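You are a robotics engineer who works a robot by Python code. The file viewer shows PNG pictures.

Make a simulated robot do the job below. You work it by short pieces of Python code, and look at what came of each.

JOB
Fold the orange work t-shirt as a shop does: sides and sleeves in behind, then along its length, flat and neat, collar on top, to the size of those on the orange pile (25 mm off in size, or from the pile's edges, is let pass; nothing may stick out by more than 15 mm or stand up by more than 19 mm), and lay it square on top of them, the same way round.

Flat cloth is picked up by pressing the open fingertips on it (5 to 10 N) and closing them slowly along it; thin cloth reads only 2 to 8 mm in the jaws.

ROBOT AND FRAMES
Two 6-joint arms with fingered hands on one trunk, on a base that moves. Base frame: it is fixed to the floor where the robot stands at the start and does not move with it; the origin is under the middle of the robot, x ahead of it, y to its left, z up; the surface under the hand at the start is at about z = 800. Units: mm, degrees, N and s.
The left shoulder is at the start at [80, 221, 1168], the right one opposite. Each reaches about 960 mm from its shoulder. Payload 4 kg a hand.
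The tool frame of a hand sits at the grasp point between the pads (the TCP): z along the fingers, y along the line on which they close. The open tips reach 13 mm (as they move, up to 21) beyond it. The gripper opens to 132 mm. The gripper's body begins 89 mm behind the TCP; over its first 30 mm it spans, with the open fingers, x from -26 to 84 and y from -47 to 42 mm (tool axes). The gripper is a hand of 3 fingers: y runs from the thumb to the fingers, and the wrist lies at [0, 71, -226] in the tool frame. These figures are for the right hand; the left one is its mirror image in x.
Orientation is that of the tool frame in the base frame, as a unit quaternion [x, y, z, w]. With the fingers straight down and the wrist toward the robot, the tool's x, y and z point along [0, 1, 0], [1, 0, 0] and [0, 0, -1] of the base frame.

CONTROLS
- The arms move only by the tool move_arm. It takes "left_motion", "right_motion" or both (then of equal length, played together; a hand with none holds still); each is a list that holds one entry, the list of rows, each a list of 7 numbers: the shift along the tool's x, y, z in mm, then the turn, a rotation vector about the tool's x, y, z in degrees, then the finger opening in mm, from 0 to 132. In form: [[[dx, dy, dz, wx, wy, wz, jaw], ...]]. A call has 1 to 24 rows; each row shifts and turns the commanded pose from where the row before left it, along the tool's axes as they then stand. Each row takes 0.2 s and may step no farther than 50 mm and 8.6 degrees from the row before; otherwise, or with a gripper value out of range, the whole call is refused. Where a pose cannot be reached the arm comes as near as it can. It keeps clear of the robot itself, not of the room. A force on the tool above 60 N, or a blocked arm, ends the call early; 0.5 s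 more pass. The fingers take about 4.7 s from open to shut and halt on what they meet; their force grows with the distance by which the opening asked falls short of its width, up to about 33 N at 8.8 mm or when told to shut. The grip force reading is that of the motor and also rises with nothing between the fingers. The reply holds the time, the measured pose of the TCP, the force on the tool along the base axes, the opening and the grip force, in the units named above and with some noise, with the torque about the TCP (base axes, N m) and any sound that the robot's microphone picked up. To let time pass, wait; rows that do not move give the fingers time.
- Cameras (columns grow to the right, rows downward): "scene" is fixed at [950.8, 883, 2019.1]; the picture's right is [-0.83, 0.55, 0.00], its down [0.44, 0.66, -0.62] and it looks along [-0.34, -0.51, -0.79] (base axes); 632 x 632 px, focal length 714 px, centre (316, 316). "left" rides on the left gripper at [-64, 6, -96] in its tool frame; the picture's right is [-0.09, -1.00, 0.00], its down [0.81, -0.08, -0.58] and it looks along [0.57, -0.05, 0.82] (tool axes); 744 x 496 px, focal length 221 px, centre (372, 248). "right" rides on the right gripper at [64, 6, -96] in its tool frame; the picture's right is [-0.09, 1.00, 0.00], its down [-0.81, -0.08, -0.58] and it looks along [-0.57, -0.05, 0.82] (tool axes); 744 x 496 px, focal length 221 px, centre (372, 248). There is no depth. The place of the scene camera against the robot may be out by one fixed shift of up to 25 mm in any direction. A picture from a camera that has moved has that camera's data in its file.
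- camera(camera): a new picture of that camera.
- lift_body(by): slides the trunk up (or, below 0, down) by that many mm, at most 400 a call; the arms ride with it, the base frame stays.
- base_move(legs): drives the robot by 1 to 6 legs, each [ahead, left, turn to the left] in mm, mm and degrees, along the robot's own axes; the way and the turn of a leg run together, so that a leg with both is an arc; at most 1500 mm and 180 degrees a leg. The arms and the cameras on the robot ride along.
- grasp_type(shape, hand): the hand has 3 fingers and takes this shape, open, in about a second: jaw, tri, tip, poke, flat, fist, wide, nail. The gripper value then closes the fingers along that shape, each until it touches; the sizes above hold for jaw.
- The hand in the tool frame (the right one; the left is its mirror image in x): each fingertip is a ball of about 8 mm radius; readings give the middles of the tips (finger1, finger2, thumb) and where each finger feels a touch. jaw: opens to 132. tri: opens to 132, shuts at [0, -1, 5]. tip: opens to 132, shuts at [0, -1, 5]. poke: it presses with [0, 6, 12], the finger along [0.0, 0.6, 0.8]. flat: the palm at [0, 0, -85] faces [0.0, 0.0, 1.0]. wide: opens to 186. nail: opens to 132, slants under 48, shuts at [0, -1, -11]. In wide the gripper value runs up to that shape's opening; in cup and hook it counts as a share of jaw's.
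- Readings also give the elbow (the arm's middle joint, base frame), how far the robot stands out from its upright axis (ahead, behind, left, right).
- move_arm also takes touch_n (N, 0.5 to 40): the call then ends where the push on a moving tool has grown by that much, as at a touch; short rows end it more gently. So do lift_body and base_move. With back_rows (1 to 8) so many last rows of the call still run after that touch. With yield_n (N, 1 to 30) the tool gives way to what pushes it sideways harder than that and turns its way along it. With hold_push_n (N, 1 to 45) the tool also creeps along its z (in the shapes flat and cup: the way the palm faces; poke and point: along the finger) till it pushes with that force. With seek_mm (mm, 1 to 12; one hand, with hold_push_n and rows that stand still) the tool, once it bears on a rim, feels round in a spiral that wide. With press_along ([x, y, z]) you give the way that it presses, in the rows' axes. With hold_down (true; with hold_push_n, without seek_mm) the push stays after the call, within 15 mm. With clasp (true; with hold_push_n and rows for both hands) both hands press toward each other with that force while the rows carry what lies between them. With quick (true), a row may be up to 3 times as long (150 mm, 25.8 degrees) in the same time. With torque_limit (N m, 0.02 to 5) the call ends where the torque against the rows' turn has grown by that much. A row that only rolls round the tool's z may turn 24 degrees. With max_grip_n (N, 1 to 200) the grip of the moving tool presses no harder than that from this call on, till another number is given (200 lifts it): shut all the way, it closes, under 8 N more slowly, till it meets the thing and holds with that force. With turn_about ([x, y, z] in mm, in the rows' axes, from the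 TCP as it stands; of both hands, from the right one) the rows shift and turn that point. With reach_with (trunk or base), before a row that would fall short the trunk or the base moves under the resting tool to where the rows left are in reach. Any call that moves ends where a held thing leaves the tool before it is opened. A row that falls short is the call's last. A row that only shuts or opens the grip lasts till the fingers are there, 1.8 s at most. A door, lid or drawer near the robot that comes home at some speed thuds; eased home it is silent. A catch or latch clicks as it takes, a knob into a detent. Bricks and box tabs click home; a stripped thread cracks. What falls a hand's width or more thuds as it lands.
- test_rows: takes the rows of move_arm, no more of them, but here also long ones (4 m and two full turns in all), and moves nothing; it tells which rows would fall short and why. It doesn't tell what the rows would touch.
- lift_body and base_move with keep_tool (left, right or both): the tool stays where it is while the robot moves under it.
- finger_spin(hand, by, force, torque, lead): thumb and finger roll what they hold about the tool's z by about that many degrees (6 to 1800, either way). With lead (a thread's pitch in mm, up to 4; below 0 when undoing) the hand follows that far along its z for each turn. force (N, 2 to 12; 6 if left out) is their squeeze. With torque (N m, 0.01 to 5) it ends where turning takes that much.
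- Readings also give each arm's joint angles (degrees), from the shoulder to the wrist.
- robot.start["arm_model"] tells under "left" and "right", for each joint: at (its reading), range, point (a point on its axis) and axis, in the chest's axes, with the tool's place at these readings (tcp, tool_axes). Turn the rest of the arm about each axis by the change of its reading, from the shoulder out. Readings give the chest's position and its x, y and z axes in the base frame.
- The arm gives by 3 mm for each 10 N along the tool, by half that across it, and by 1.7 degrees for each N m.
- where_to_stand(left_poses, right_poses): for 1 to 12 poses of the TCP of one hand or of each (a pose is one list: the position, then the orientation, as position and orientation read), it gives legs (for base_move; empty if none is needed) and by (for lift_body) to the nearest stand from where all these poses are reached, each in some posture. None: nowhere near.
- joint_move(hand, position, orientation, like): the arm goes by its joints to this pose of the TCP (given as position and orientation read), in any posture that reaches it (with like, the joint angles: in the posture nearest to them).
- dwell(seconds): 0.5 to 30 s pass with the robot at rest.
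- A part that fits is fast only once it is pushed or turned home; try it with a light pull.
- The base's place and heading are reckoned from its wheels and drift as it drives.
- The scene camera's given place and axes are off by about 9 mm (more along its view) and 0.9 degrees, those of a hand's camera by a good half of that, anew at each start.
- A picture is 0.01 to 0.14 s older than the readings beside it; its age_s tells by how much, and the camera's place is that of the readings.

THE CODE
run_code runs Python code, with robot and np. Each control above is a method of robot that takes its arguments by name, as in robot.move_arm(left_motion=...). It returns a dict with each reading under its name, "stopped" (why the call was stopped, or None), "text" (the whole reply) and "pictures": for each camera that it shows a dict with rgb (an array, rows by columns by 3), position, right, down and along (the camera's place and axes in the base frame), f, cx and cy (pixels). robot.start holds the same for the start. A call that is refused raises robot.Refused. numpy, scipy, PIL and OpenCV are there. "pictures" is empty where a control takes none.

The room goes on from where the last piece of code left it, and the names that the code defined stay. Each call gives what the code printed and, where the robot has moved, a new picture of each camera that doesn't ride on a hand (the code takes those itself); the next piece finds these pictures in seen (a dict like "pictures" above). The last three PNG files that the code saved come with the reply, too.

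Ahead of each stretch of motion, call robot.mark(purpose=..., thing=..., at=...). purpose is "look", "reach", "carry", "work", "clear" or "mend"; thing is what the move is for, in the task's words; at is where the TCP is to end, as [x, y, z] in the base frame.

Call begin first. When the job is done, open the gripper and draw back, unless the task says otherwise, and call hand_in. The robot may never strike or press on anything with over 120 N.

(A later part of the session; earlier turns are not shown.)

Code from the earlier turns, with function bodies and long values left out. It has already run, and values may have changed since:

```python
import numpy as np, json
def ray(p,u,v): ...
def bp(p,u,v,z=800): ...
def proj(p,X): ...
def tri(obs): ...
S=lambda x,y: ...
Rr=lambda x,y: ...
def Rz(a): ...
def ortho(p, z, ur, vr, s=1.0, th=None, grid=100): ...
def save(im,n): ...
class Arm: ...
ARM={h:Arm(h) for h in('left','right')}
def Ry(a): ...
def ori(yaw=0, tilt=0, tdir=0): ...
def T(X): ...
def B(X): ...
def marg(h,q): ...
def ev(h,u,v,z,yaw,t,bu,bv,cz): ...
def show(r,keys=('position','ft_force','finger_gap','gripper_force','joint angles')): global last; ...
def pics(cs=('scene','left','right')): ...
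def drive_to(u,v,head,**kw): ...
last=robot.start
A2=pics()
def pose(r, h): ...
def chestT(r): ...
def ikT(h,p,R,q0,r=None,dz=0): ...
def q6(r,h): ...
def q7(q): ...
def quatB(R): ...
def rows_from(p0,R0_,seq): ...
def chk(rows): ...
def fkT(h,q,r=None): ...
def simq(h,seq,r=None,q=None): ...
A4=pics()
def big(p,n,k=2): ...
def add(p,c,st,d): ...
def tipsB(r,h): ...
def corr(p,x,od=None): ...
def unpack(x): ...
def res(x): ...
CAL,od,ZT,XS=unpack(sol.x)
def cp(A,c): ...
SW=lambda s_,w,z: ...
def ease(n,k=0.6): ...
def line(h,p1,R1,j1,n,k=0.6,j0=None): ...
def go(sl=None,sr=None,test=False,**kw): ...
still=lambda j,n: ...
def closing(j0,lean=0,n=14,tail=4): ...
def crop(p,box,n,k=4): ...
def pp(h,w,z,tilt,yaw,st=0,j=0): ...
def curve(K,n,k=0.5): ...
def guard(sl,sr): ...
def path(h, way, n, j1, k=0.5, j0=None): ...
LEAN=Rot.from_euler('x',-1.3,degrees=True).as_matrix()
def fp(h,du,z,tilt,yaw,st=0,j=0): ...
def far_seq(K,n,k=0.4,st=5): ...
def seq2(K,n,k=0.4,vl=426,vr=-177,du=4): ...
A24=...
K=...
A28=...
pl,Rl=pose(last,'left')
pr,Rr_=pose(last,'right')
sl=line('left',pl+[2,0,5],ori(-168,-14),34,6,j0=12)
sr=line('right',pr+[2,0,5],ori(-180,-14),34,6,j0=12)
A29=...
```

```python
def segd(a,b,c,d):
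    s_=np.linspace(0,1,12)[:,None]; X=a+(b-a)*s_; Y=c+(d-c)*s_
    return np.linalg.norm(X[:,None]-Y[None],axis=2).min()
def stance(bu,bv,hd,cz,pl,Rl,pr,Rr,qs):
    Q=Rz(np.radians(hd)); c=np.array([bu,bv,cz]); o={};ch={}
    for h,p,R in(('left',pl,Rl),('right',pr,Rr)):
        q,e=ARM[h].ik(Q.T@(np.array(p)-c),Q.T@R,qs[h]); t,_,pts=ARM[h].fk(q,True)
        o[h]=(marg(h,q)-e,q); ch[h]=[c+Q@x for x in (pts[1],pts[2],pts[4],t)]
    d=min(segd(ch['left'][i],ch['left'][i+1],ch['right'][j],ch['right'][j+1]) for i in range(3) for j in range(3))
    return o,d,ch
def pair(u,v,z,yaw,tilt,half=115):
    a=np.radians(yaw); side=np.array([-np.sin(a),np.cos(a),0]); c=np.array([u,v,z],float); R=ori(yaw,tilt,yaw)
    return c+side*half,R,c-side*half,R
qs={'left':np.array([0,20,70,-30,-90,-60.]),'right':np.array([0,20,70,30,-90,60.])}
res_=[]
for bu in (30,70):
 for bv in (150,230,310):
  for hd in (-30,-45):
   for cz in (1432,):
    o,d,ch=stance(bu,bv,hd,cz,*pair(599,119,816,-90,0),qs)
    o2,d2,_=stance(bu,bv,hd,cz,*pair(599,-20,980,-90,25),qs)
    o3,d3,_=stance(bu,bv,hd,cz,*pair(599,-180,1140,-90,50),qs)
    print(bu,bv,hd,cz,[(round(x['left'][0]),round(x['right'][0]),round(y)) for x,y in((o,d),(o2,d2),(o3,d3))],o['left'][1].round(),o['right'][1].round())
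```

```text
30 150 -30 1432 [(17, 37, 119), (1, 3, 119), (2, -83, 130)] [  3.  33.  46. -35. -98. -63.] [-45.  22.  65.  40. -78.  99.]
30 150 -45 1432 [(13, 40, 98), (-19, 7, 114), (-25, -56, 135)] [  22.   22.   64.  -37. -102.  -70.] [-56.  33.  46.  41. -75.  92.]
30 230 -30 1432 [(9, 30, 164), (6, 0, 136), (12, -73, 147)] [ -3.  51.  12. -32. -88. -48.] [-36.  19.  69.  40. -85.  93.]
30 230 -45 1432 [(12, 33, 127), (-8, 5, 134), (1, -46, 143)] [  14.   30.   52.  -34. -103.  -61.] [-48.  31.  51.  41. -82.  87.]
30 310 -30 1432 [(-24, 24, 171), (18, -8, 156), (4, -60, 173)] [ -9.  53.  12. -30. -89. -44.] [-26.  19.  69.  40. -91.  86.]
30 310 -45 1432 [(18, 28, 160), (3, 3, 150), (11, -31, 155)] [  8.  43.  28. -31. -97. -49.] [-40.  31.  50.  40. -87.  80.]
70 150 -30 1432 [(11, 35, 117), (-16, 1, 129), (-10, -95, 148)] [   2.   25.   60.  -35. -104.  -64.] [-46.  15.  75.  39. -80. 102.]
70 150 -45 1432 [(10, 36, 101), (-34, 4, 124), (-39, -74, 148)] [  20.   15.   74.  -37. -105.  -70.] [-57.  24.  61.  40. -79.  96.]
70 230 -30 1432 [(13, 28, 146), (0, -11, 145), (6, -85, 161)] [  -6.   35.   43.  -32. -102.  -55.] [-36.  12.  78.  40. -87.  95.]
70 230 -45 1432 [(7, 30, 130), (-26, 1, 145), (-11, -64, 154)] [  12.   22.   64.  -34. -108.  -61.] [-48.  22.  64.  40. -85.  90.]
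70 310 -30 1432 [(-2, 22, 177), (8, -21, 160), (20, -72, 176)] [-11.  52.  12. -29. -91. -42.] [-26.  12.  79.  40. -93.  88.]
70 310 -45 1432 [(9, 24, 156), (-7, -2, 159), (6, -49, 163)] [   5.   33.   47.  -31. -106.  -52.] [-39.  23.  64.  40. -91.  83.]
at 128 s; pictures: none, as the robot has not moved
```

```python
def run(bu,bv,hd,L):
    q=dict(qs)
    for cz,a in L:
        o,d,ch=stance(bu,bv,hd,cz,*pair(*a),q); q={h:o[h][1] for h in o}
        print(cz,a,round(o['left'][0]),round(o['right'][0]),round(d),q['left'].round(),q['right'].round(),'elb',ch['left'][1].round(),ch['right'][1].round())
for S1 in ((30,230,-35),(10,200,-35)):
  print(S1)
  run(*S1,[(1432,(599,119,930,-90,0)),(1432,(599,119,930,-90,15)),(1432,(599,119,816,-90,0)),(1432,(599,105,870,-90,10)),(1432,(605,60,960,-87,30)),(1432,(625,-10,1075,-80,55)),(1582,(625,-10,1225,-80,55)),(1582,(690,-130,1235,-58,55)),(1582,(734,-263,1235,-35,55))])
run(-95,-865,0,[(1582,(765,-865,1235,0,55)),(1582,(765,-865,1150,0,52)),(1582,(700,-865,1130,0,50)),(1582,(550,-865,990,0,42)),(1582,(400,-865,872,0,35)),(1582,(380,-865,950,0,35))])
sc=cp(A29,'scene')
for nm,u,v in (('rear-left',1080/2,860/2),('left-front',886/2,960/2)): print(nm,T(bp(cp(A4,'scene'),u,v,250)))
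print('front',T(bp(corr(A2['right'],CAL['right']),718/2,215/2,250)),T(bp(corr(A2['right'],CAL['right']),540/2,200/2,250)),T(bp(corr(A2['right'],CAL['right']),620/2,243/2,250)))
print('bench',T(bp(corr(A2['right'],CAL['right']),817/2,673/2,800)),T(bp(corr(A2['right'],CAL['right']),815/2,775/2,0)))
```

```text
(30, 230, -35)
1432 (599, 119, 930, -90, 0) -8 16 121 [   3.   35.   62.  -37. -115.  -69.] [-40.  23.  83.  40. -99. 104.] elb [ 427.  234. 1148.] [ 145.   19. 1101.]
1432 (599, 119, 930, -90, 15) 1 15 106 [   8.   29.   74.  -24. -114.  -70.] [ -46.   24.   82.   25. -100.  107.] elb [ 411.  266. 1124.] [ 152.   42. 1107.]
1432 (599, 119, 816, -90, 0) 17 31 143 [  2.  39.  35. -33. -98. -55.] [-40.  23.  63.  40. -84.  91.] elb [ 444.  221. 1168.] [ 146.   19. 1102.]
1432 (599, 105, 870, -90, 10) 9 23 118 [   5.   32.   59.  -27. -106.  -64.] [-43.  22.  74.  30. -92. 100.] elb [ 419.  248. 1135.] [ 143.   28. 1101.]
1432 (605, 60, 960, -87, 30) 3 7 119 [   9.   30.   77.   -9. -112.  -64.] [ -46.   26.   84.   10. -108.  101.] elb [ 415.  268. 1126.] [ 159.   41. 1111.]
1432 (625, -10, 1075, -80, 55) 5 -20 139 [  12.   30.   89.   13. -110.  -51.] [ -47.   28.   89.  -18. -115.   84.] elb [ 422.  278. 1128.] [ 174.   48. 1121.]
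1582 (625, -10, 1225, -80, 55) 5 -20 139 [  12.   30.   89.   13. -110.  -51.] [ -47.   28.   89.  -18. -115.   84.] elb [ 422.  278. 1278.] [ 174.   48. 1271.]
1582 (690, -130, 1235, -58, 55) 13 6 210 [   3.   37.   78.    7. -102.  -23.] [ -27.   33.   86.  -12. -109.   46.] elb [ 437.  227. 1308.] [ 201.  -27. 1290.]
1582 (734, -263, 1235, -35, 55) 24 24 230 [ -9.  49.  57.  -2. -91.   9.] [-10.  49.  57.  -2. -91.   9.] elb [ 439.  151. 1365.] [ 244. -128. 1365.]
(10, 200, -35)
1432 (599, 119, 930, -90, 0) 1 20 108 [   6.   35.   63.  -38. -114.  -72.] [-43.  26.  77.  40. -95. 105.] elb [ 414.  216. 1147.] [ 146.    1. 1114.]
1432 (599, 119, 930, -90, 15) 3 18 92 [  11.   30.   73.  -25. -112.  -74.] [-49.  29.  75.  24. -97. 109.] elb [ 401.  247. 1127.] [ 153.   26. 1122.]
1432 (599, 119, 816, -90, 0) 20 35 135 [  6.  40.  34. -34. -95. -58.] [-43.  28.  56.  40. -80.  92.] elb [ 435.  204. 1171.] [ 152.    2. 1118.]
1432 (599, 105, 870, -90, 10) 11 26 107 [   8.   33.   58.  -27. -104.  -67.] [-46.  27.  68.  30. -89. 101.] elb [ 409.  230. 1138.] [ 146.   11. 1115.]
1432 (605, 60, 960, -87, 30) 4 10 107 [  12.   30.   76.  -10. -111.  -67.] [ -49.   30.   77.   10. -105.  104.] elb [ 405.  249. 1129.] [ 159.   26. 1126.]
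1432 (625, -10, 1075, -80, 55) 5 -11 131 [  15.   31.   87.   14. -110.  -55.] [ -49.   33.   83.  -17. -115.   87.] elb [ 413.  259. 1132.] [ 174.   33. 1139.]
1582 (625, -10, 1225, -80, 55) 5 -11 131 [  15.   31.   87.   14. -110.  -55.] [ -49.   33.   83.  -17. -115.   87.] elb [ 413.  259. 1282.] [ 174.   33. 1289.]
1582 (690, -130, 1235, -58, 55) 13 7 205 [   6.   38.   78.    7. -102.  -27.] [ -31.   36.   81.  -13. -108.   49.] elb [ 426.  210. 1310.] [ 195.  -45. 1300.]
1582 (734, -263, 1235, -35, 55) 23 25 230 [ -6.  48.  59.  -2. -92.   6.] [-13.  50.  54.  -3. -90.  12.] elb [ 427.  137. 1359.] [ 235. -145. 1372.]
1582 (765, -865, 1235, 0, 55) 24 24 230 [ -9.  49.  57.  -2. -91.   9.] [-10.  49.  57.  -2. -91.   9.] elb [ 286. -695. 1366.] [  286. -1036.  1366.]
1582 (765, -865, 1150, 0, 52) 36 36 230 [ -9.  51.  40.  -2. -79.   9.] [ -9.  51.  40.  -2. -79.  10.] elb [ 292. -695. 1375.] [  293. -1036.  1375.]
1582 (700, -865, 1130, 0, 50) 25 25 230 [-10.  37.  63.  -2. -90.  10.] [-10.  37.  63.  -2. -90.  10.] elb [ 235. -690. 1307.] [  235. -1041.  1307.]
1582 (550, -865, 990, 0, 42) 25 25 230 [-13.  16.  76.  -0. -90.  13.] [-13.  16.  76.  -0. -90.  13.] elb [ 117. -675. 1232.] [  117. -1056.  1232.]
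1582 (400, -865, 872, 0, 35) 33 32 230 [-17.  -0.  78.   2. -82.  17.] [-17.  -0.  78.   1. -83.  17.] elb [  17. -655. 1207.] [   17. -1076.  1207.]
1582 (380, -865, 950, 0, 35) 19 19 230 [-18.  -6.  97.   2. -96.  18.] [-18.  -6.  97.   2. -96.  18.] elb [ -18. -645. 1206.] [  -17. -1087.  1205.]
rear-left [-254.   338.3  250. ]
left-front [ 56.2 431.2 250. ]
front [172.3 -11.9 250. ] [-251.4   68.3  250. ] [-83.9 -42.6 250. ]
bench [  321.1 -1113.5   800. ] [  354.2 -3743.2     0. ]
at 128 s; pictures: none, as the robot has not moved
```

```python
run(45,285,-41,[(1432,(599,119,885,-90,0)),(1432,(599,119,816,-90,0)),(1432,(605,60,960,-87,30)),(1432,(630,-20,1060,-76,55)),(1582,(694,-279,1235,-41,55))])
robot.mark(purpose='reach',thing='orange work t-shirt, middle of the folded strip',at=B([714,119,816]).round().tolist())
r=drive_to(45,285,-23-41); show(r); print(T(np.r_[last['robot x, y, heading'][:2],0]))
A30=pics(); big(A30['left'],'a.png');big(A30['right'],'b.png')
save(ortho(cp(A30,'scene'),812,(400,780),(-280,480),2,grid=50),'c.png')
```

```text
1432 (599, 119, 885, -90, 0) 2 18 139 [   4.   34.   56.  -34. -113.  -60.] [-39.  23.  74.  40. -97.  93.] elb [ 441.  255. 1144.] [ 140.   60. 1103.]
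1432 (599, 119, 816, -90, 0) 14 27 153 [   4.   38.   37.  -31. -101.  -52.] [-39.  24.  61.  40. -88.  86.] elb [ 457.  242. 1162.] [ 146.   60. 1106.]
1432 (605, 60, 960, -87, 30) 2 6 134 [  10.   28.   80.   -9. -113.  -59.] [ -45.   26.   84.   11. -109.   95.] elb [ 428.  291. 1121.] [ 154.   81. 1111.]
1432 (630, -20, 1060, -76, 55) 7 0 169 [  12.   27.   91.   12. -108.  -43.] [ -44.   28.   91.  -16. -115.   72.] elb [ 428.  301. 1117.] [ 165.   77. 1118.]
1582 (694, -279, 1235, -41, 55) 24 24 230 [ -9.  49.  57.  -2. -91.   9.] [-10.  49.  57.  -2. -91.   9.] elb [ 444.  164. 1365.] [ 220.  -94. 1366.]
t 130.1 stopped None base [160.4, 244.7, -64.8] chest [158.5, 239.8, 1431.7]
  left T [716.8  25.7 914.7] F [-1.3 -2.9 -1.5] gap 53.4 gf 0.1 q [1.5, 25.8, 0.0, 76.7, -9.2, -68.5, -166.4]
  right T [ 325.9 -432.1  915.4] F [-0.1  0.4 -0.9] gap 53.1 gf 0.1 q [13.5, 30.8, 0.0, 68.9, 10.9, -66.2, 161.4]
[ 52.  287.9   0. ]
at 130 s; pictures: scene, a.png, b.png, c.png
```

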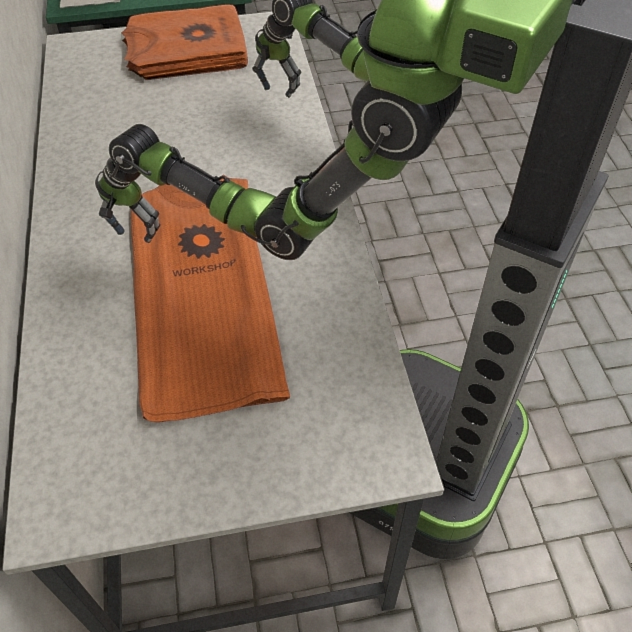

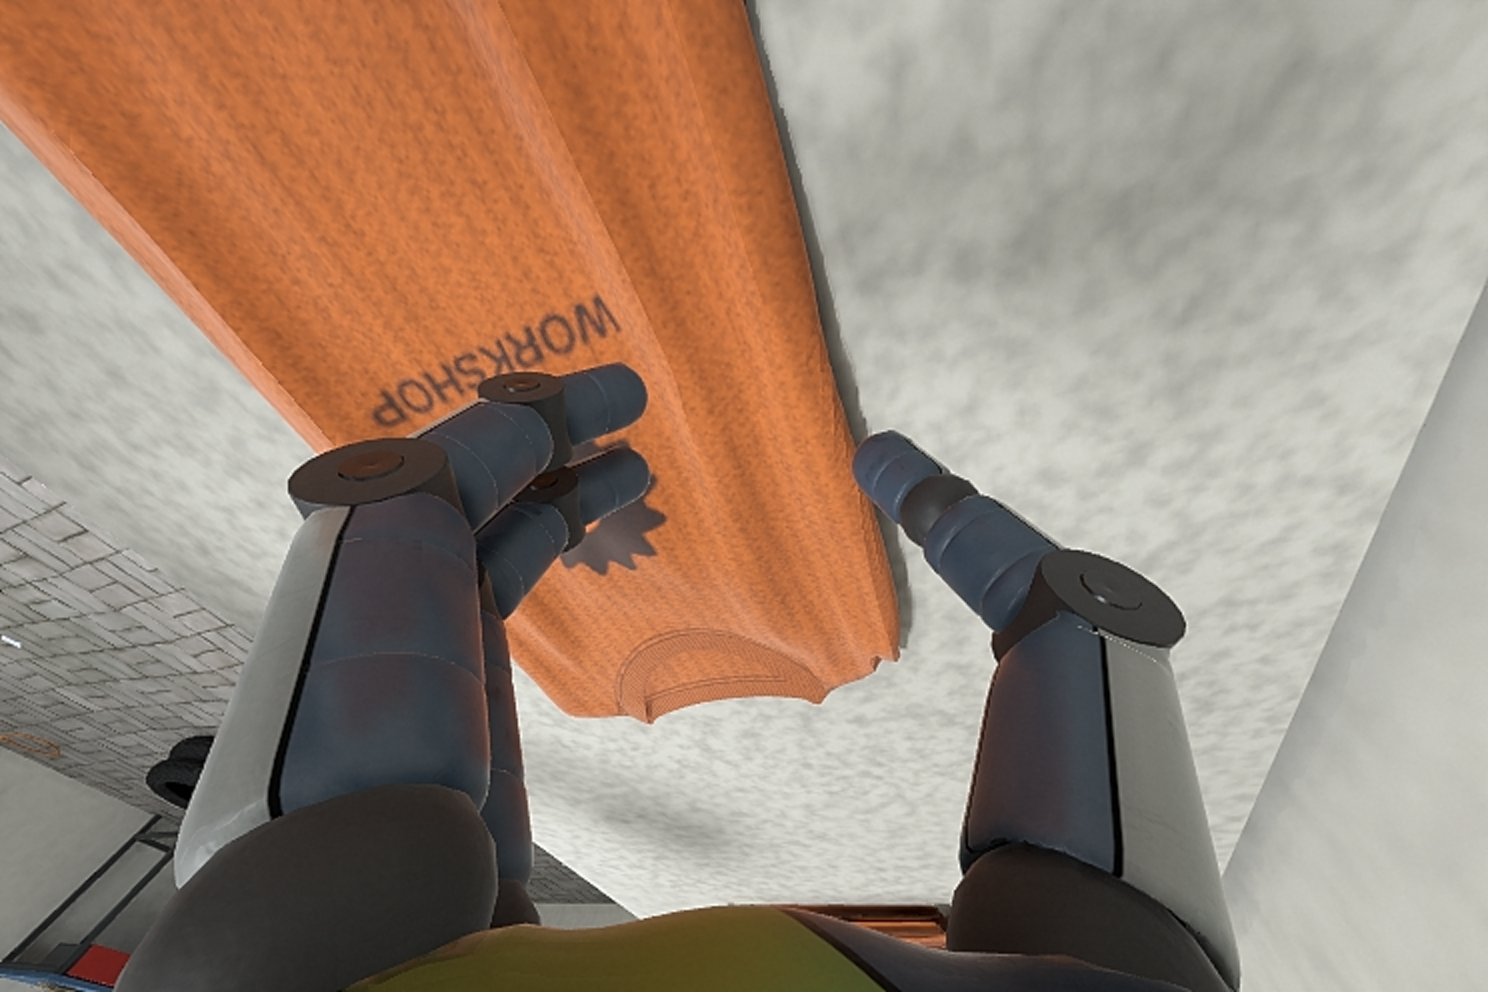

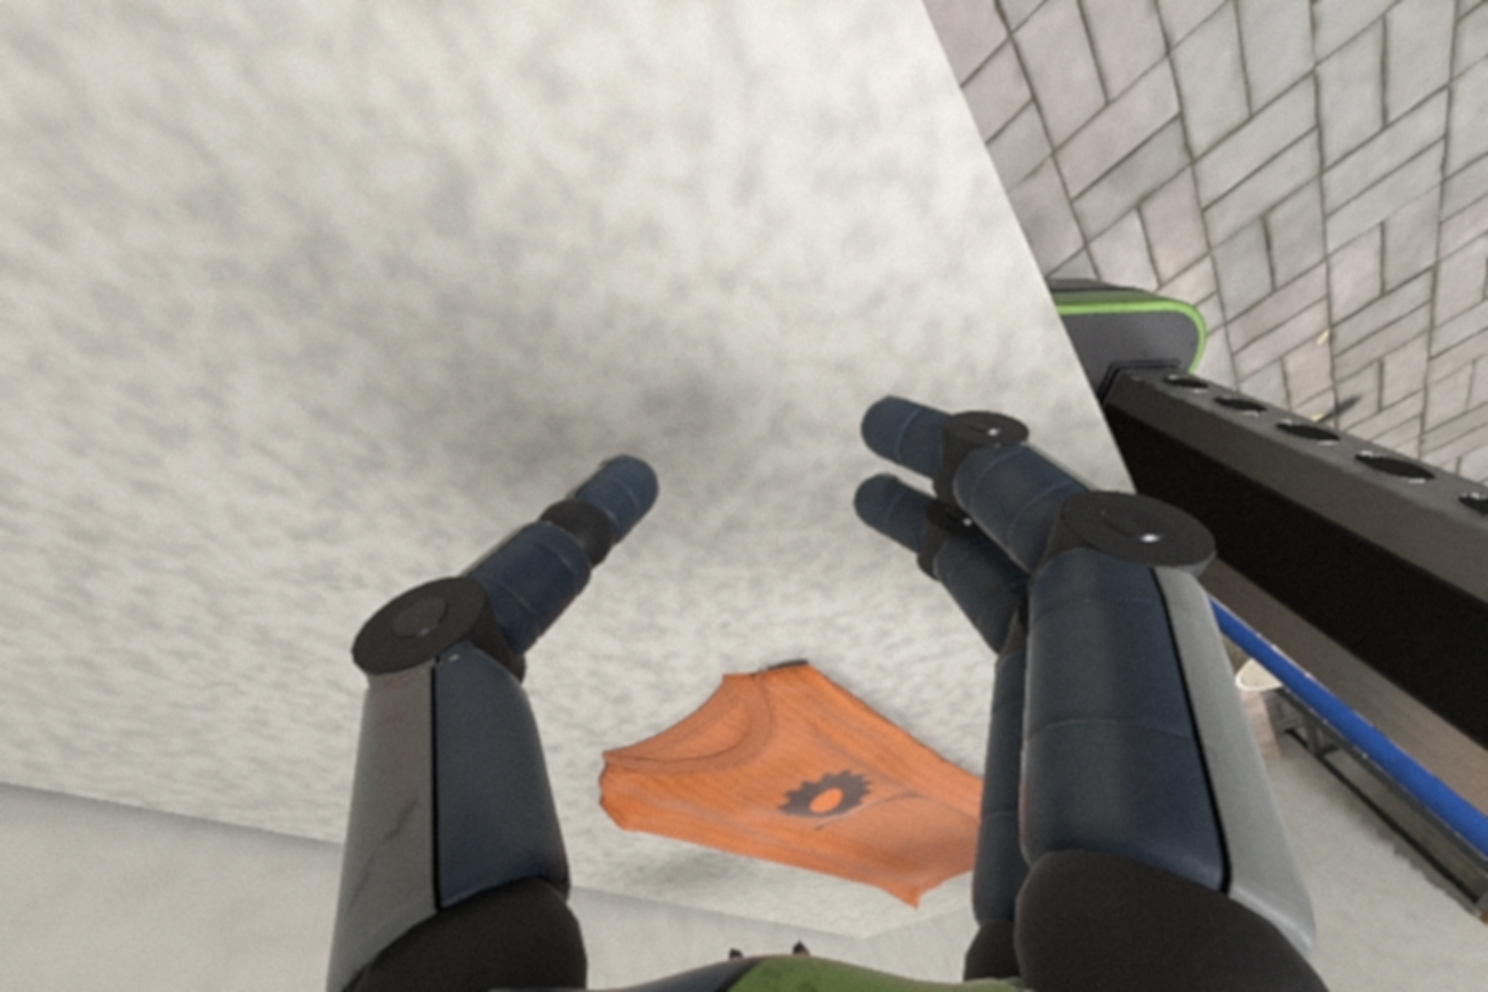

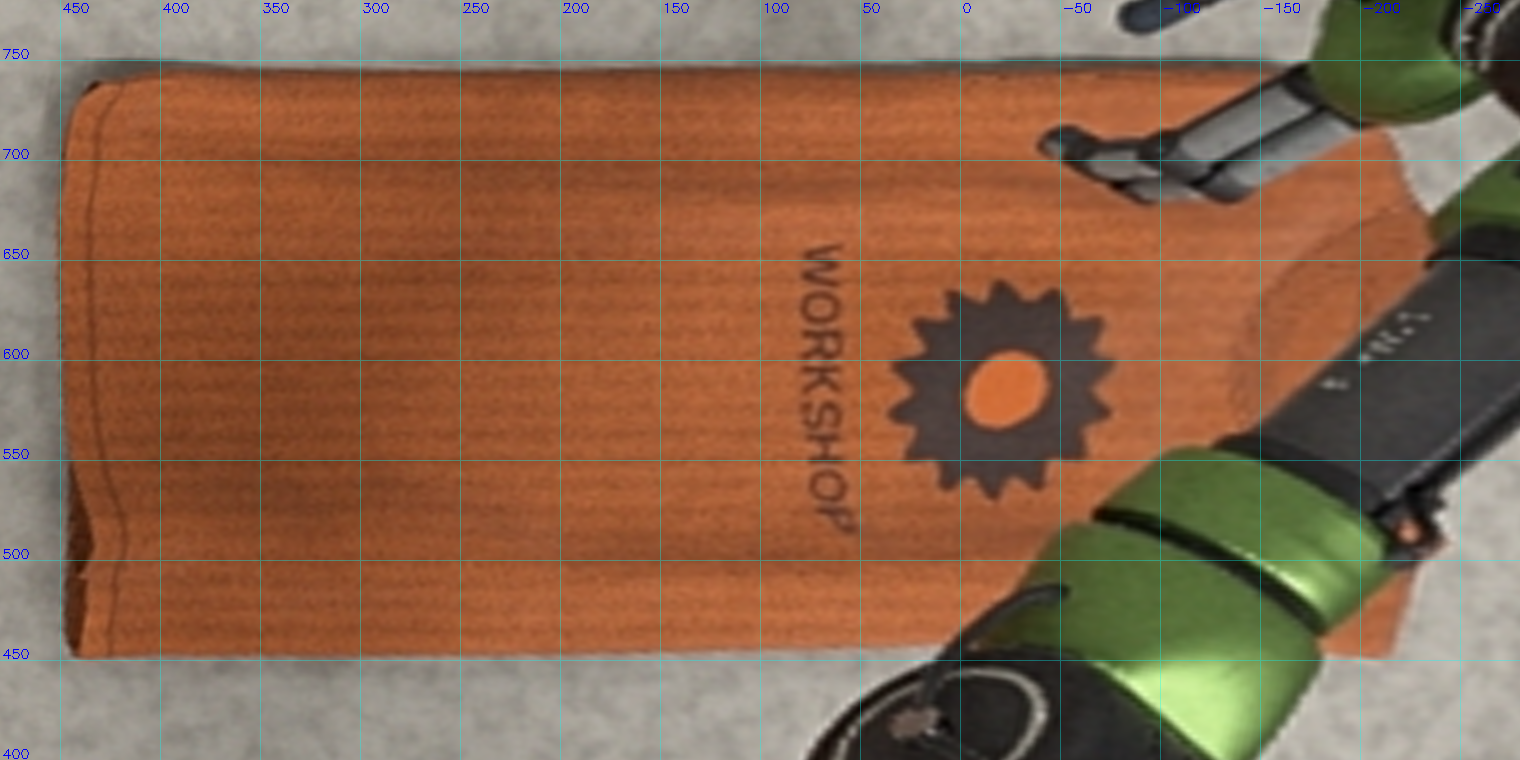

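```python
a=ortho(cp(A30,'scene'),812,(420,780),(-270,200),2,grid=50)
b=ortho(cp(A30,'left'),812,(420,780),(-270,200),2,grid=50)
save(np.hstack([a,b]),'a.png')
crop(A30['right'],(280,310,510,470),'b.png',6)
```

```text
at 130 s; pictures: a.png, b.png
```

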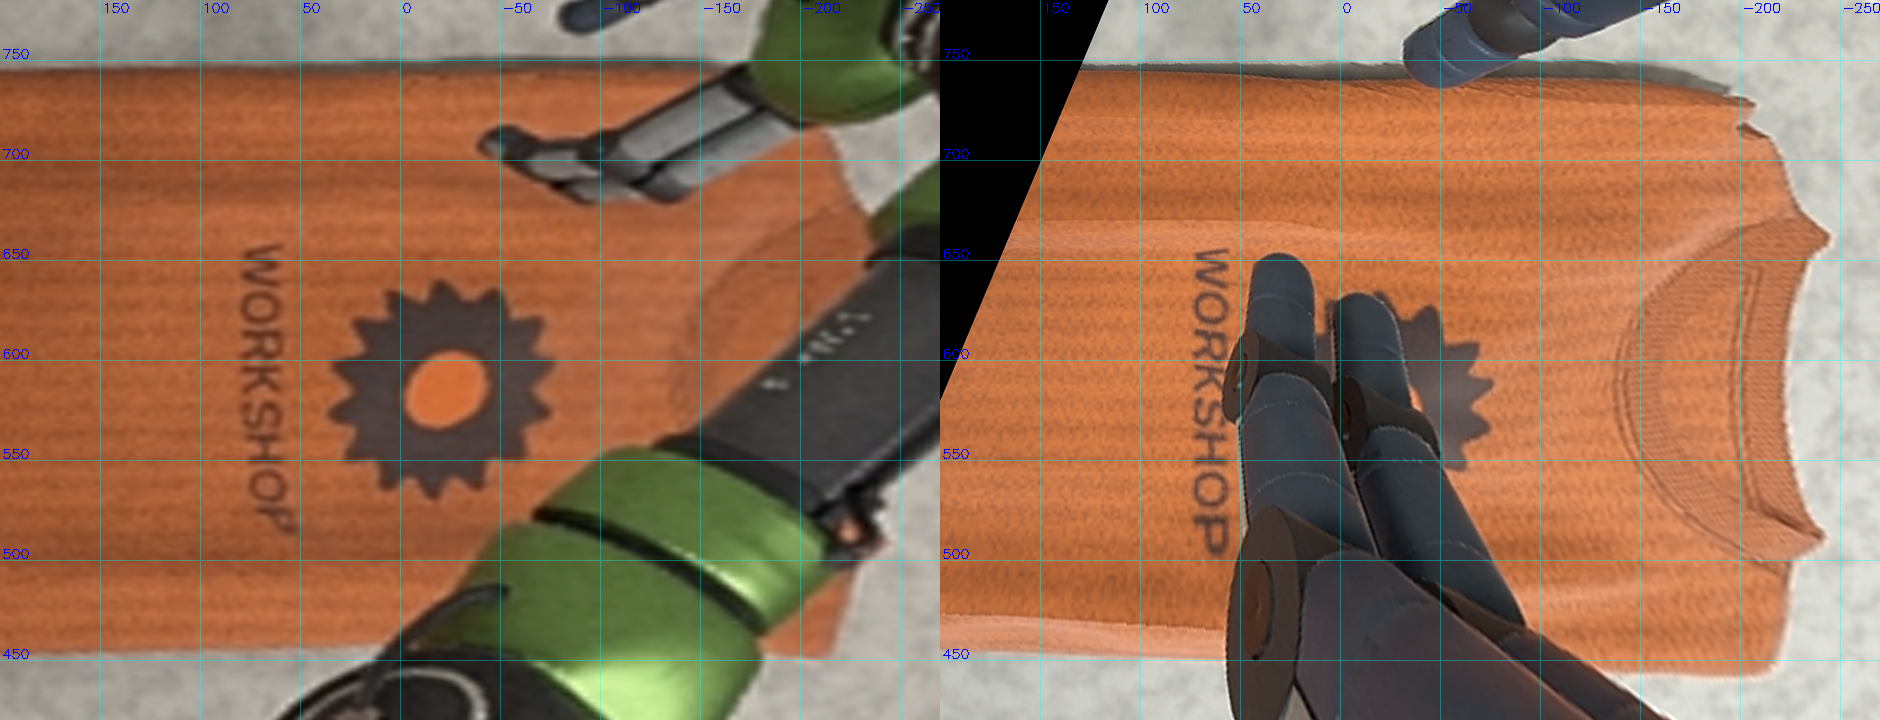

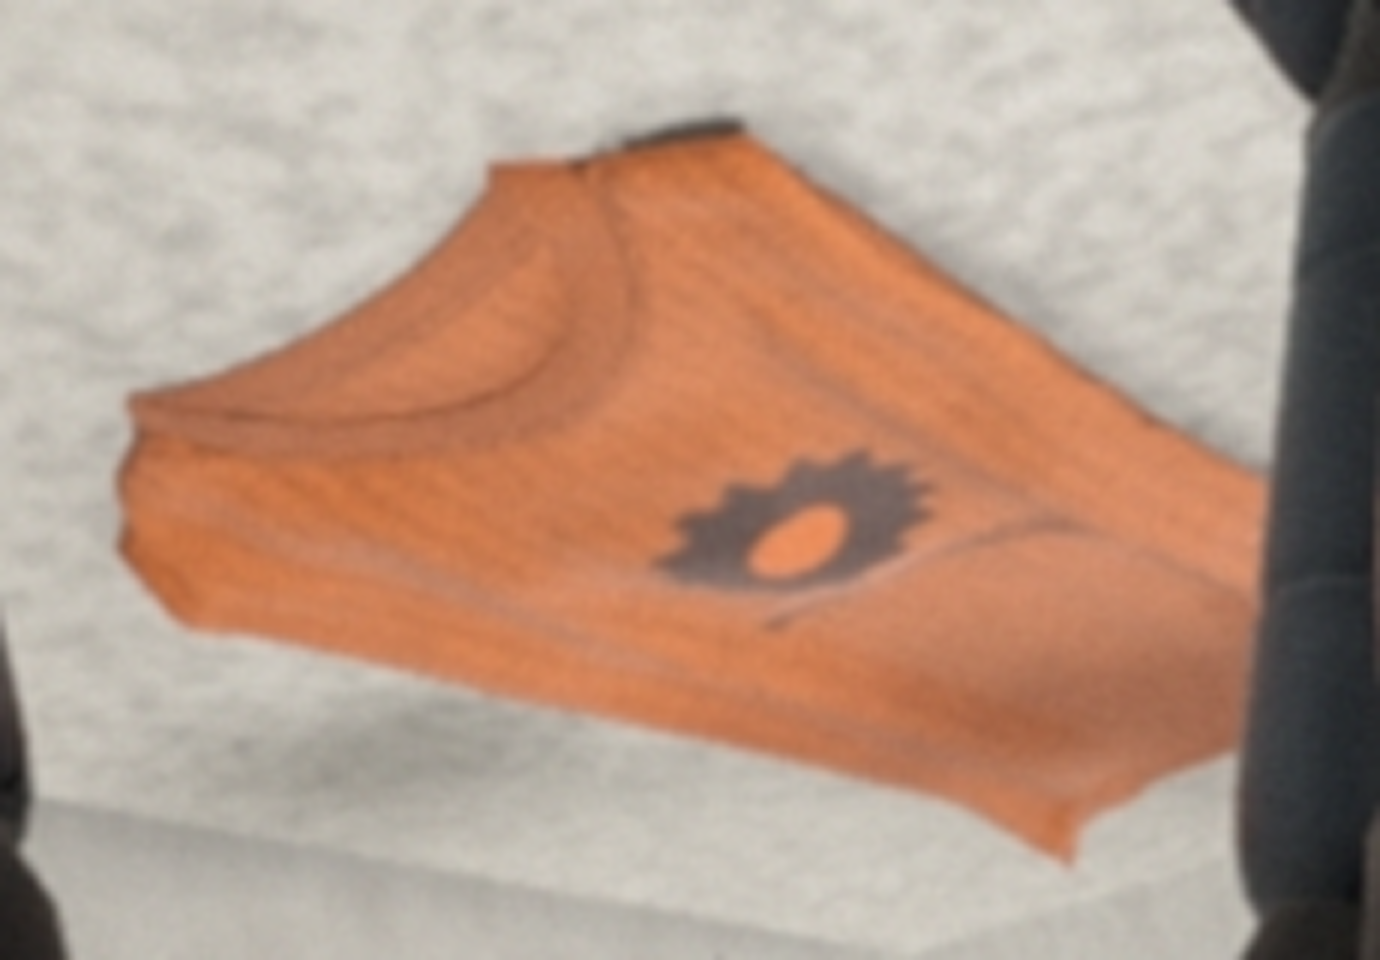

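```python
def yawof(R): return np.degrees(np.arctan2(R[1,1],R[0,1]))
VM=116
pl,Rl=pose(last,'left');pr,Rr_=pose(last,'right'); print(yawof(Rl),yawof(Rr_))
ML=np.array([716,VM,0.]);MR=np.array([483,VM,0.])
sl=path('left',[(np.array([716,70,890.]),ori(-150,0)),(np.array([716,105,868.]),ori(-105,0)),(ML+[0,0,845],ori(-90)@LEAN)],22,66,k=0.4)
sr=path('right',[(np.array([420,-150,910.]),ori(-150,0)),(np.array([475,75,880.]),ori(-100,0)),(MR+[0,0,845],ori(-90)@LEAN)],22,66,k=0.4)
go(sl,sr,test=True)
```

```text
152.86746886010175 141.89130684920113
left (22, np.float64(6.8), np.float64(7.1)) max err 0.0 min margin 7.1 [   5.1   33.2   51.9  -31.6 -107.9  -56.9    0.     7.1]
right (22, np.float64(32.7), np.float64(7.3)) max err 0.0 min margin 13.4 [ 12.3  29.5  70.7  12.6 -67.3 158.6   0.   13.4]
every row is in reach
left fingertips at the last pose, as now bent (base frame): [[679.0, -201.0, 841.0], [701.0, -210.0, 841.0], [718.0, -140.0, 840.0]]
right fingertips at the last pose, as now bent (base frame): [[487.0, -118.0, 840.0], [465.0, -108.0, 840.0], [504.0, -48.0, 840.0]]
at 130 s; pictures: scene
```

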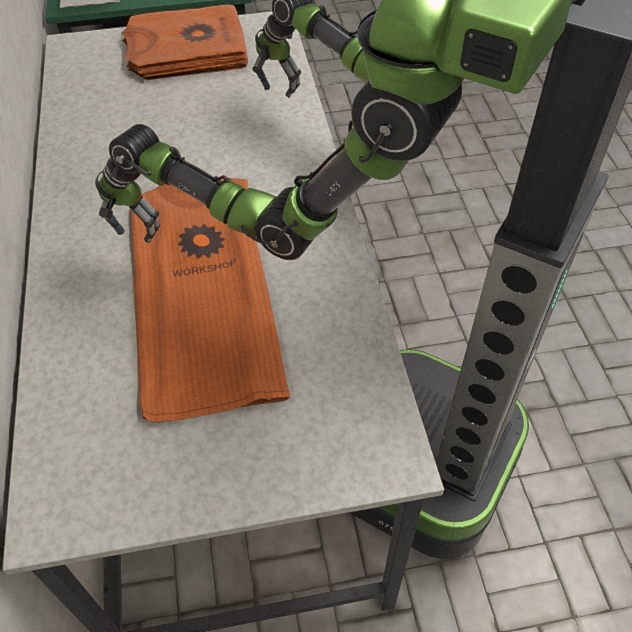

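```python
robot.mark(purpose='reach',thing='orange work t-shirt, length fold line at both edges',at=B(MR+[0,0,817]).round().tolist())
r=go(sl,sr)
A31=pics(); big(A31['left'],'a.png');big(A31['right'],'b.png')
a=ortho(cp(A31,'left'),810,(420,790),(-270,470),1.6,grid=50)
b=ortho(cp(A31,'right'),810,(420,790),(-270,470),1.6,grid=50)
save(np.vstack([a,b]),'c.png')
```

```text
t 135.8 stopped None base [160.4, 244.8, -64.7] chest [159.8, 241.6, 1431.7]
  left T [716.1 116.2 845.1] F [0.4 0.7 1.6] gap 64.3 gf 0.1 q [5.0, 32.6, 0.0, 53.3, -31.6, -108.4, -57.3]
  right T [482.7 116.1 844.6] F [ 0.1 -0.3 -0.7] gap 64.3 gf 0.1 q [-40.2, 22.1, 0.0, 70.0, 38.5, -92.7, 89.9]
at 136 s; pictures: scene, a.png, b.png, c.png
```

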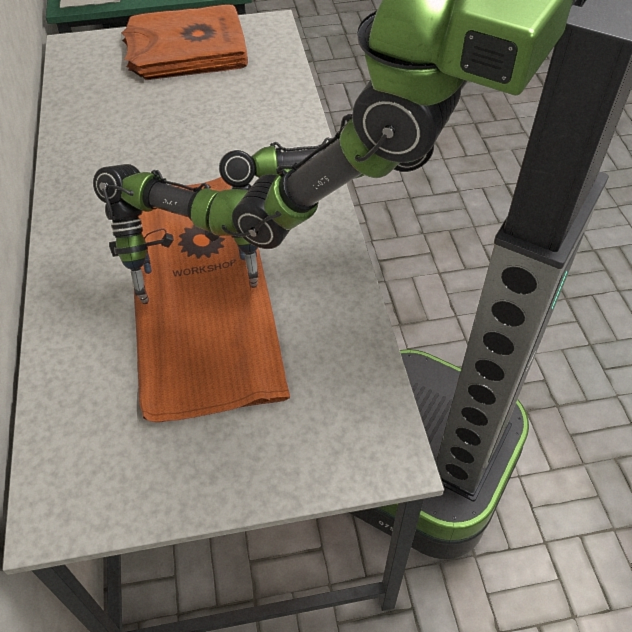

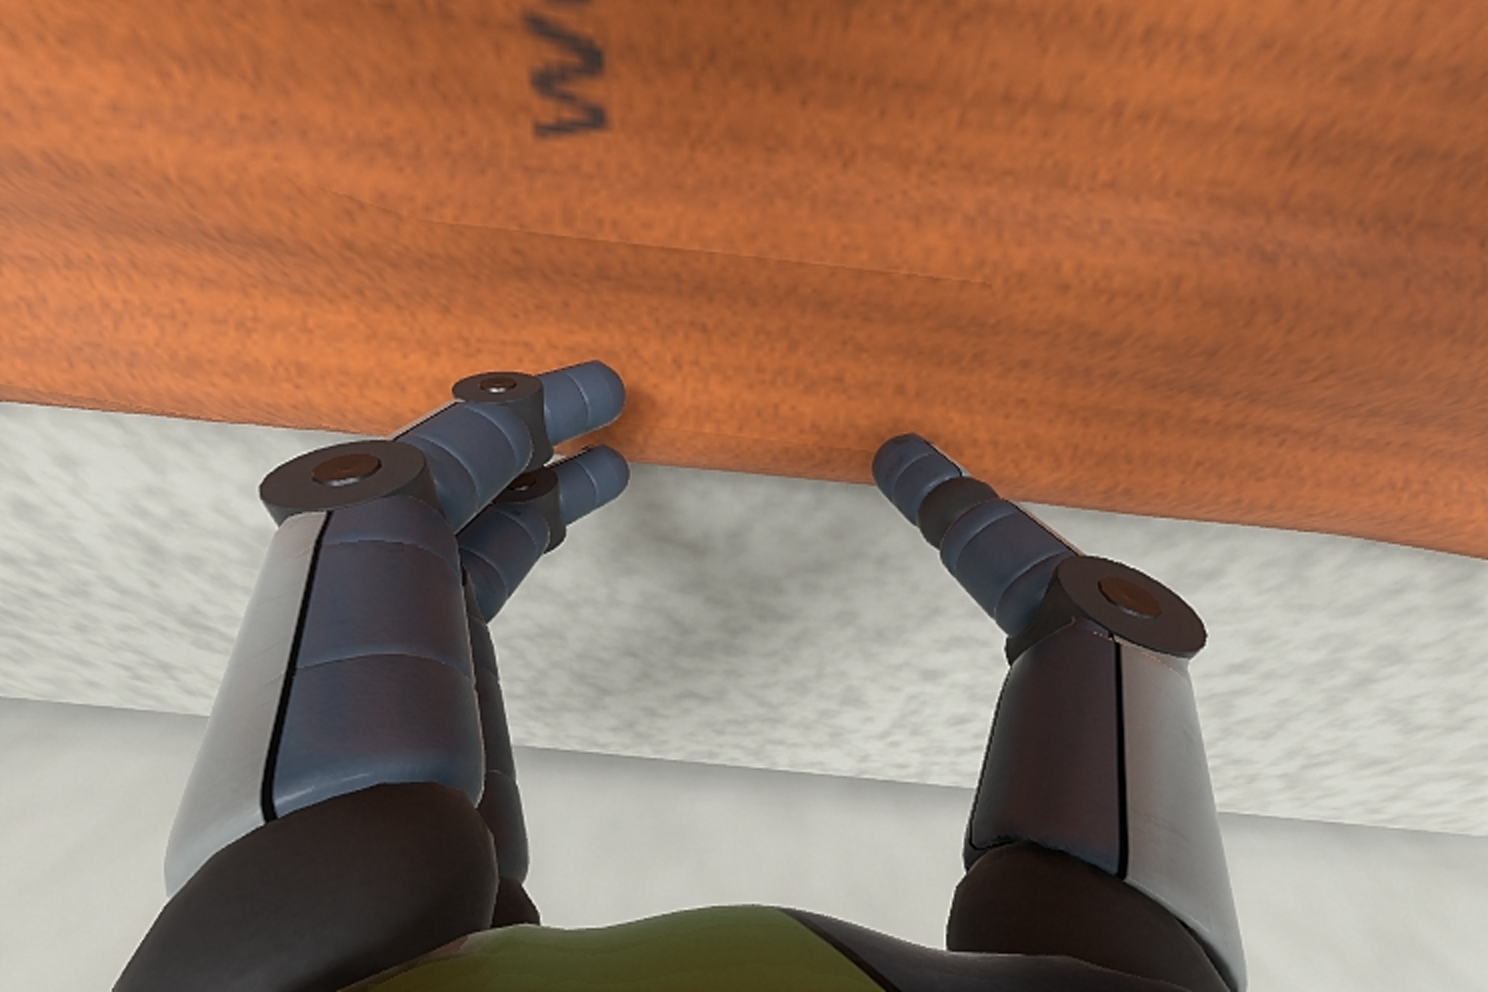

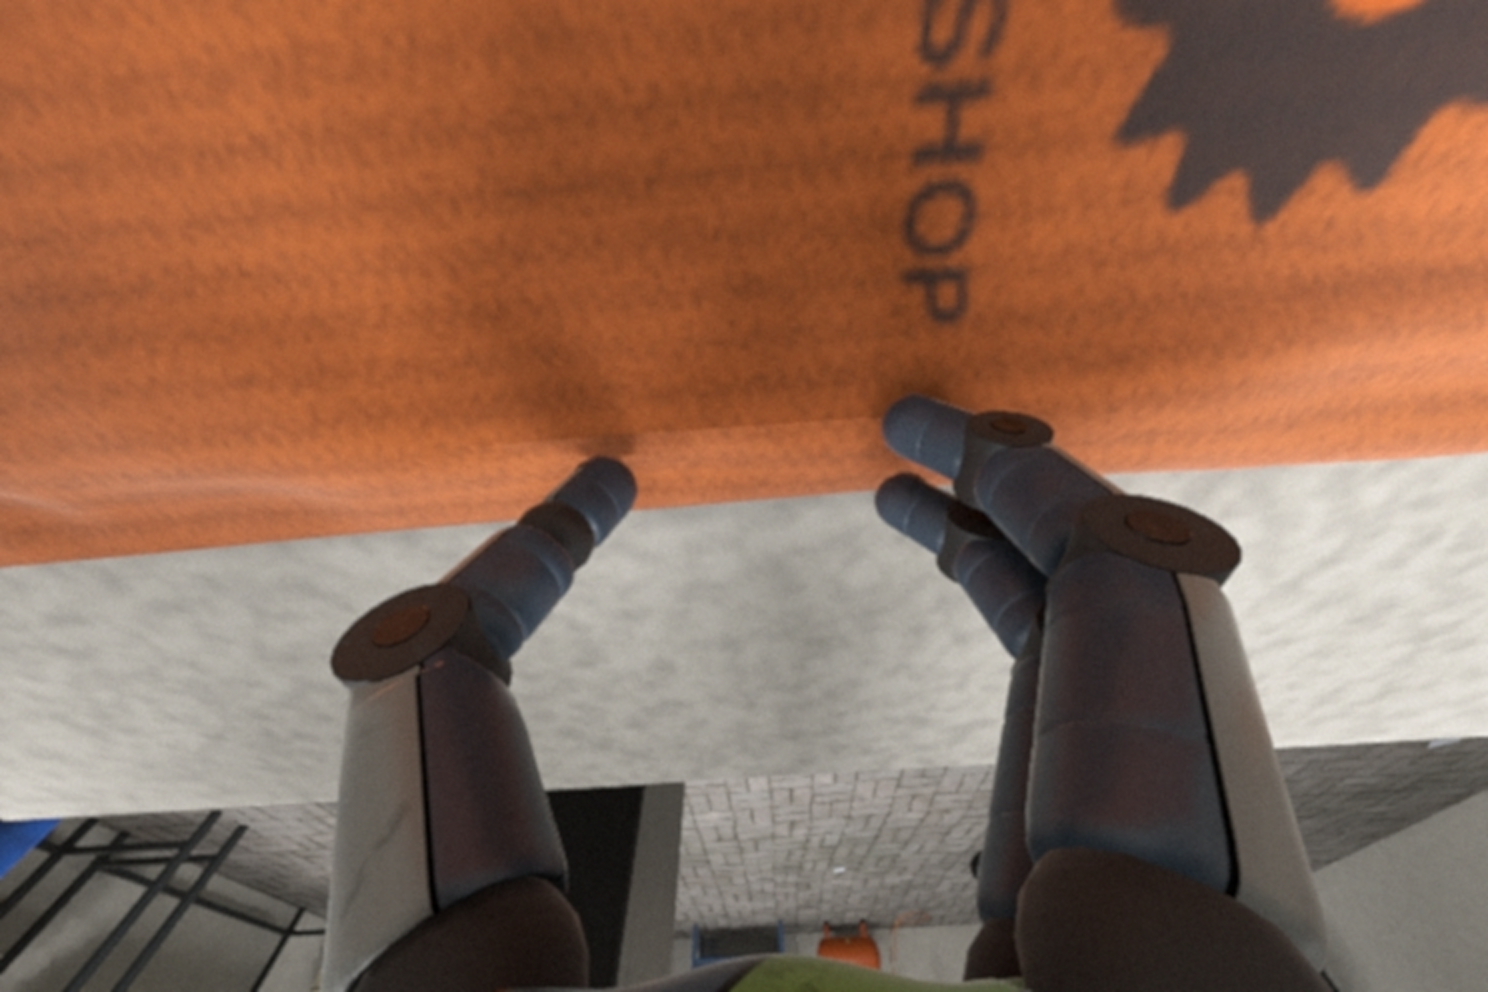

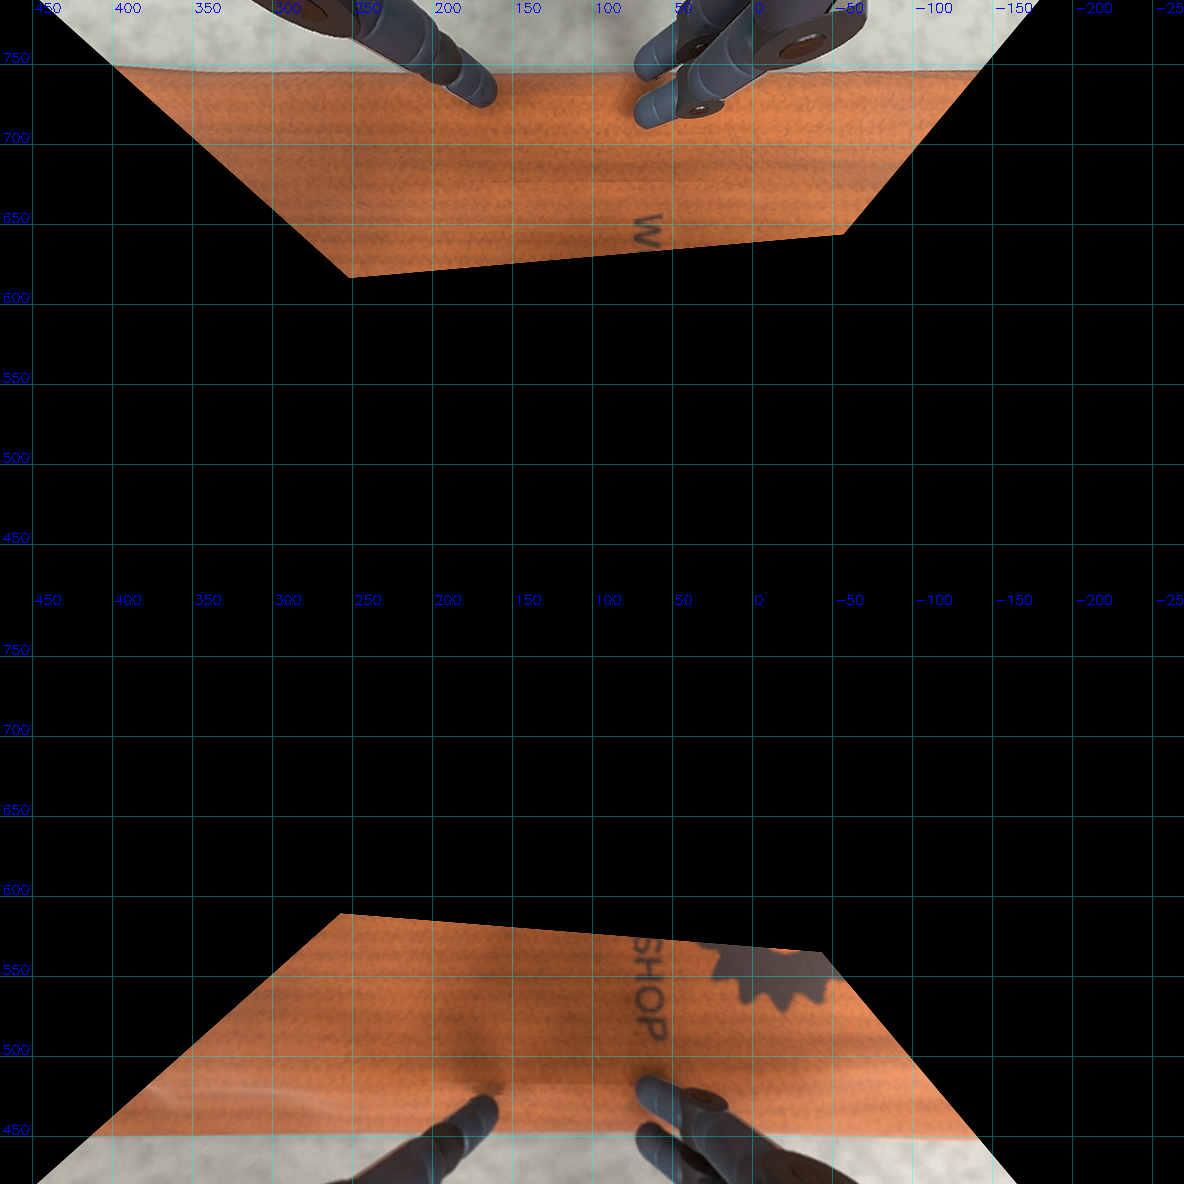

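```python
sl=line('left',ML+[0,0,823],ori(-90)@LEAN,66,3,j0=66); sr=line('right',MR+[0,0,823],ori(-90)@LEAN,66,3,j0=66)
r=go(sl,sr)
r=robot.move_arm(left_motion=still(66,6),right_motion=still(66,6),hold_push_n=8); show(r)
A32=pics()
robot.mark(purpose='work',thing='orange work t-shirt: pinch the length fold line',at=last['left_position'])
r=robot.move_arm(left_motion=closing(66,0,16,1),right_motion=closing(66,0,16,1),hold_push_n=8); show(r); print(r['left_fingertips'],r['right_fingertips'])
A33=pics(); big(A33['left'],'a.png');big(A33['right'],'b.png'); crop(A33['scene'],(80,150,340,440),'c.png',4)
```

```text
t 136.9 stopped None base [160.4, 244.8, -64.7] chest [159.7, 241.6, 1431.8]
  left T [716.1 115.3 823.2] F [-0.4  1.   1.9] gap 64.5 gf 0.0 q [4.8, 34.4, 0.0, 46.4, -31.0, -104.7, -54.1]
  right T [483.2 116.  823.3] F [0.  0.2 1.7] gap 64.5 gf 0.0 q [-39.9, 22.7, 0.0, 65.5, 38.9, -89.7, 87.3]
t 138.8 stopped None base [160.4, 244.8, -64.7] chest [158.7, 242.5, 1431.8]
  left T [715.4 115.7 817.8] F [-0.3  0.3  5.4] gap 65.0 gf 0.1 q [4.8, 35.0, 0.0, 44.4, -30.9, -103.4, -53.3]
  right T [483.2 116.  820.1] F [-0.3 -0.   6.9] gap 65.3 gf 0.0 q [-39.8, 22.9, 0.0, 64.5, 39.2, -89.2, 86.6]
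t 147.9 stopped None base [160.4, 244.8, -64.7] chest [158.5, 242.9, 1431.8]
  left T [715.9 115.1 815. ] F [-0.6  0.9  7.3] gap 15.5 gf 32.9 q [4.8, 35.4, 0.0, 43.1, -30.7, -102.7, -52.9]
  right T [483.4 116.2 816.6] F [0.7 0.2 8.8] gap 15.4 gf 33.3 q [-39.9, 23.0, 0.0, 63.8, 38.9, -88.5, 86.3]
[[-12.0, 10.9, 3.1], [12.7, 10.8, 3.6], [0.5, -10.1, 0.9]] [[11.4, 11.9, 2.9], [-12.2, 9.7, 3.1], [0.0, -9.1, 0.8]]
at 148 s; pictures: scene, a.png, b.png, c.png
```

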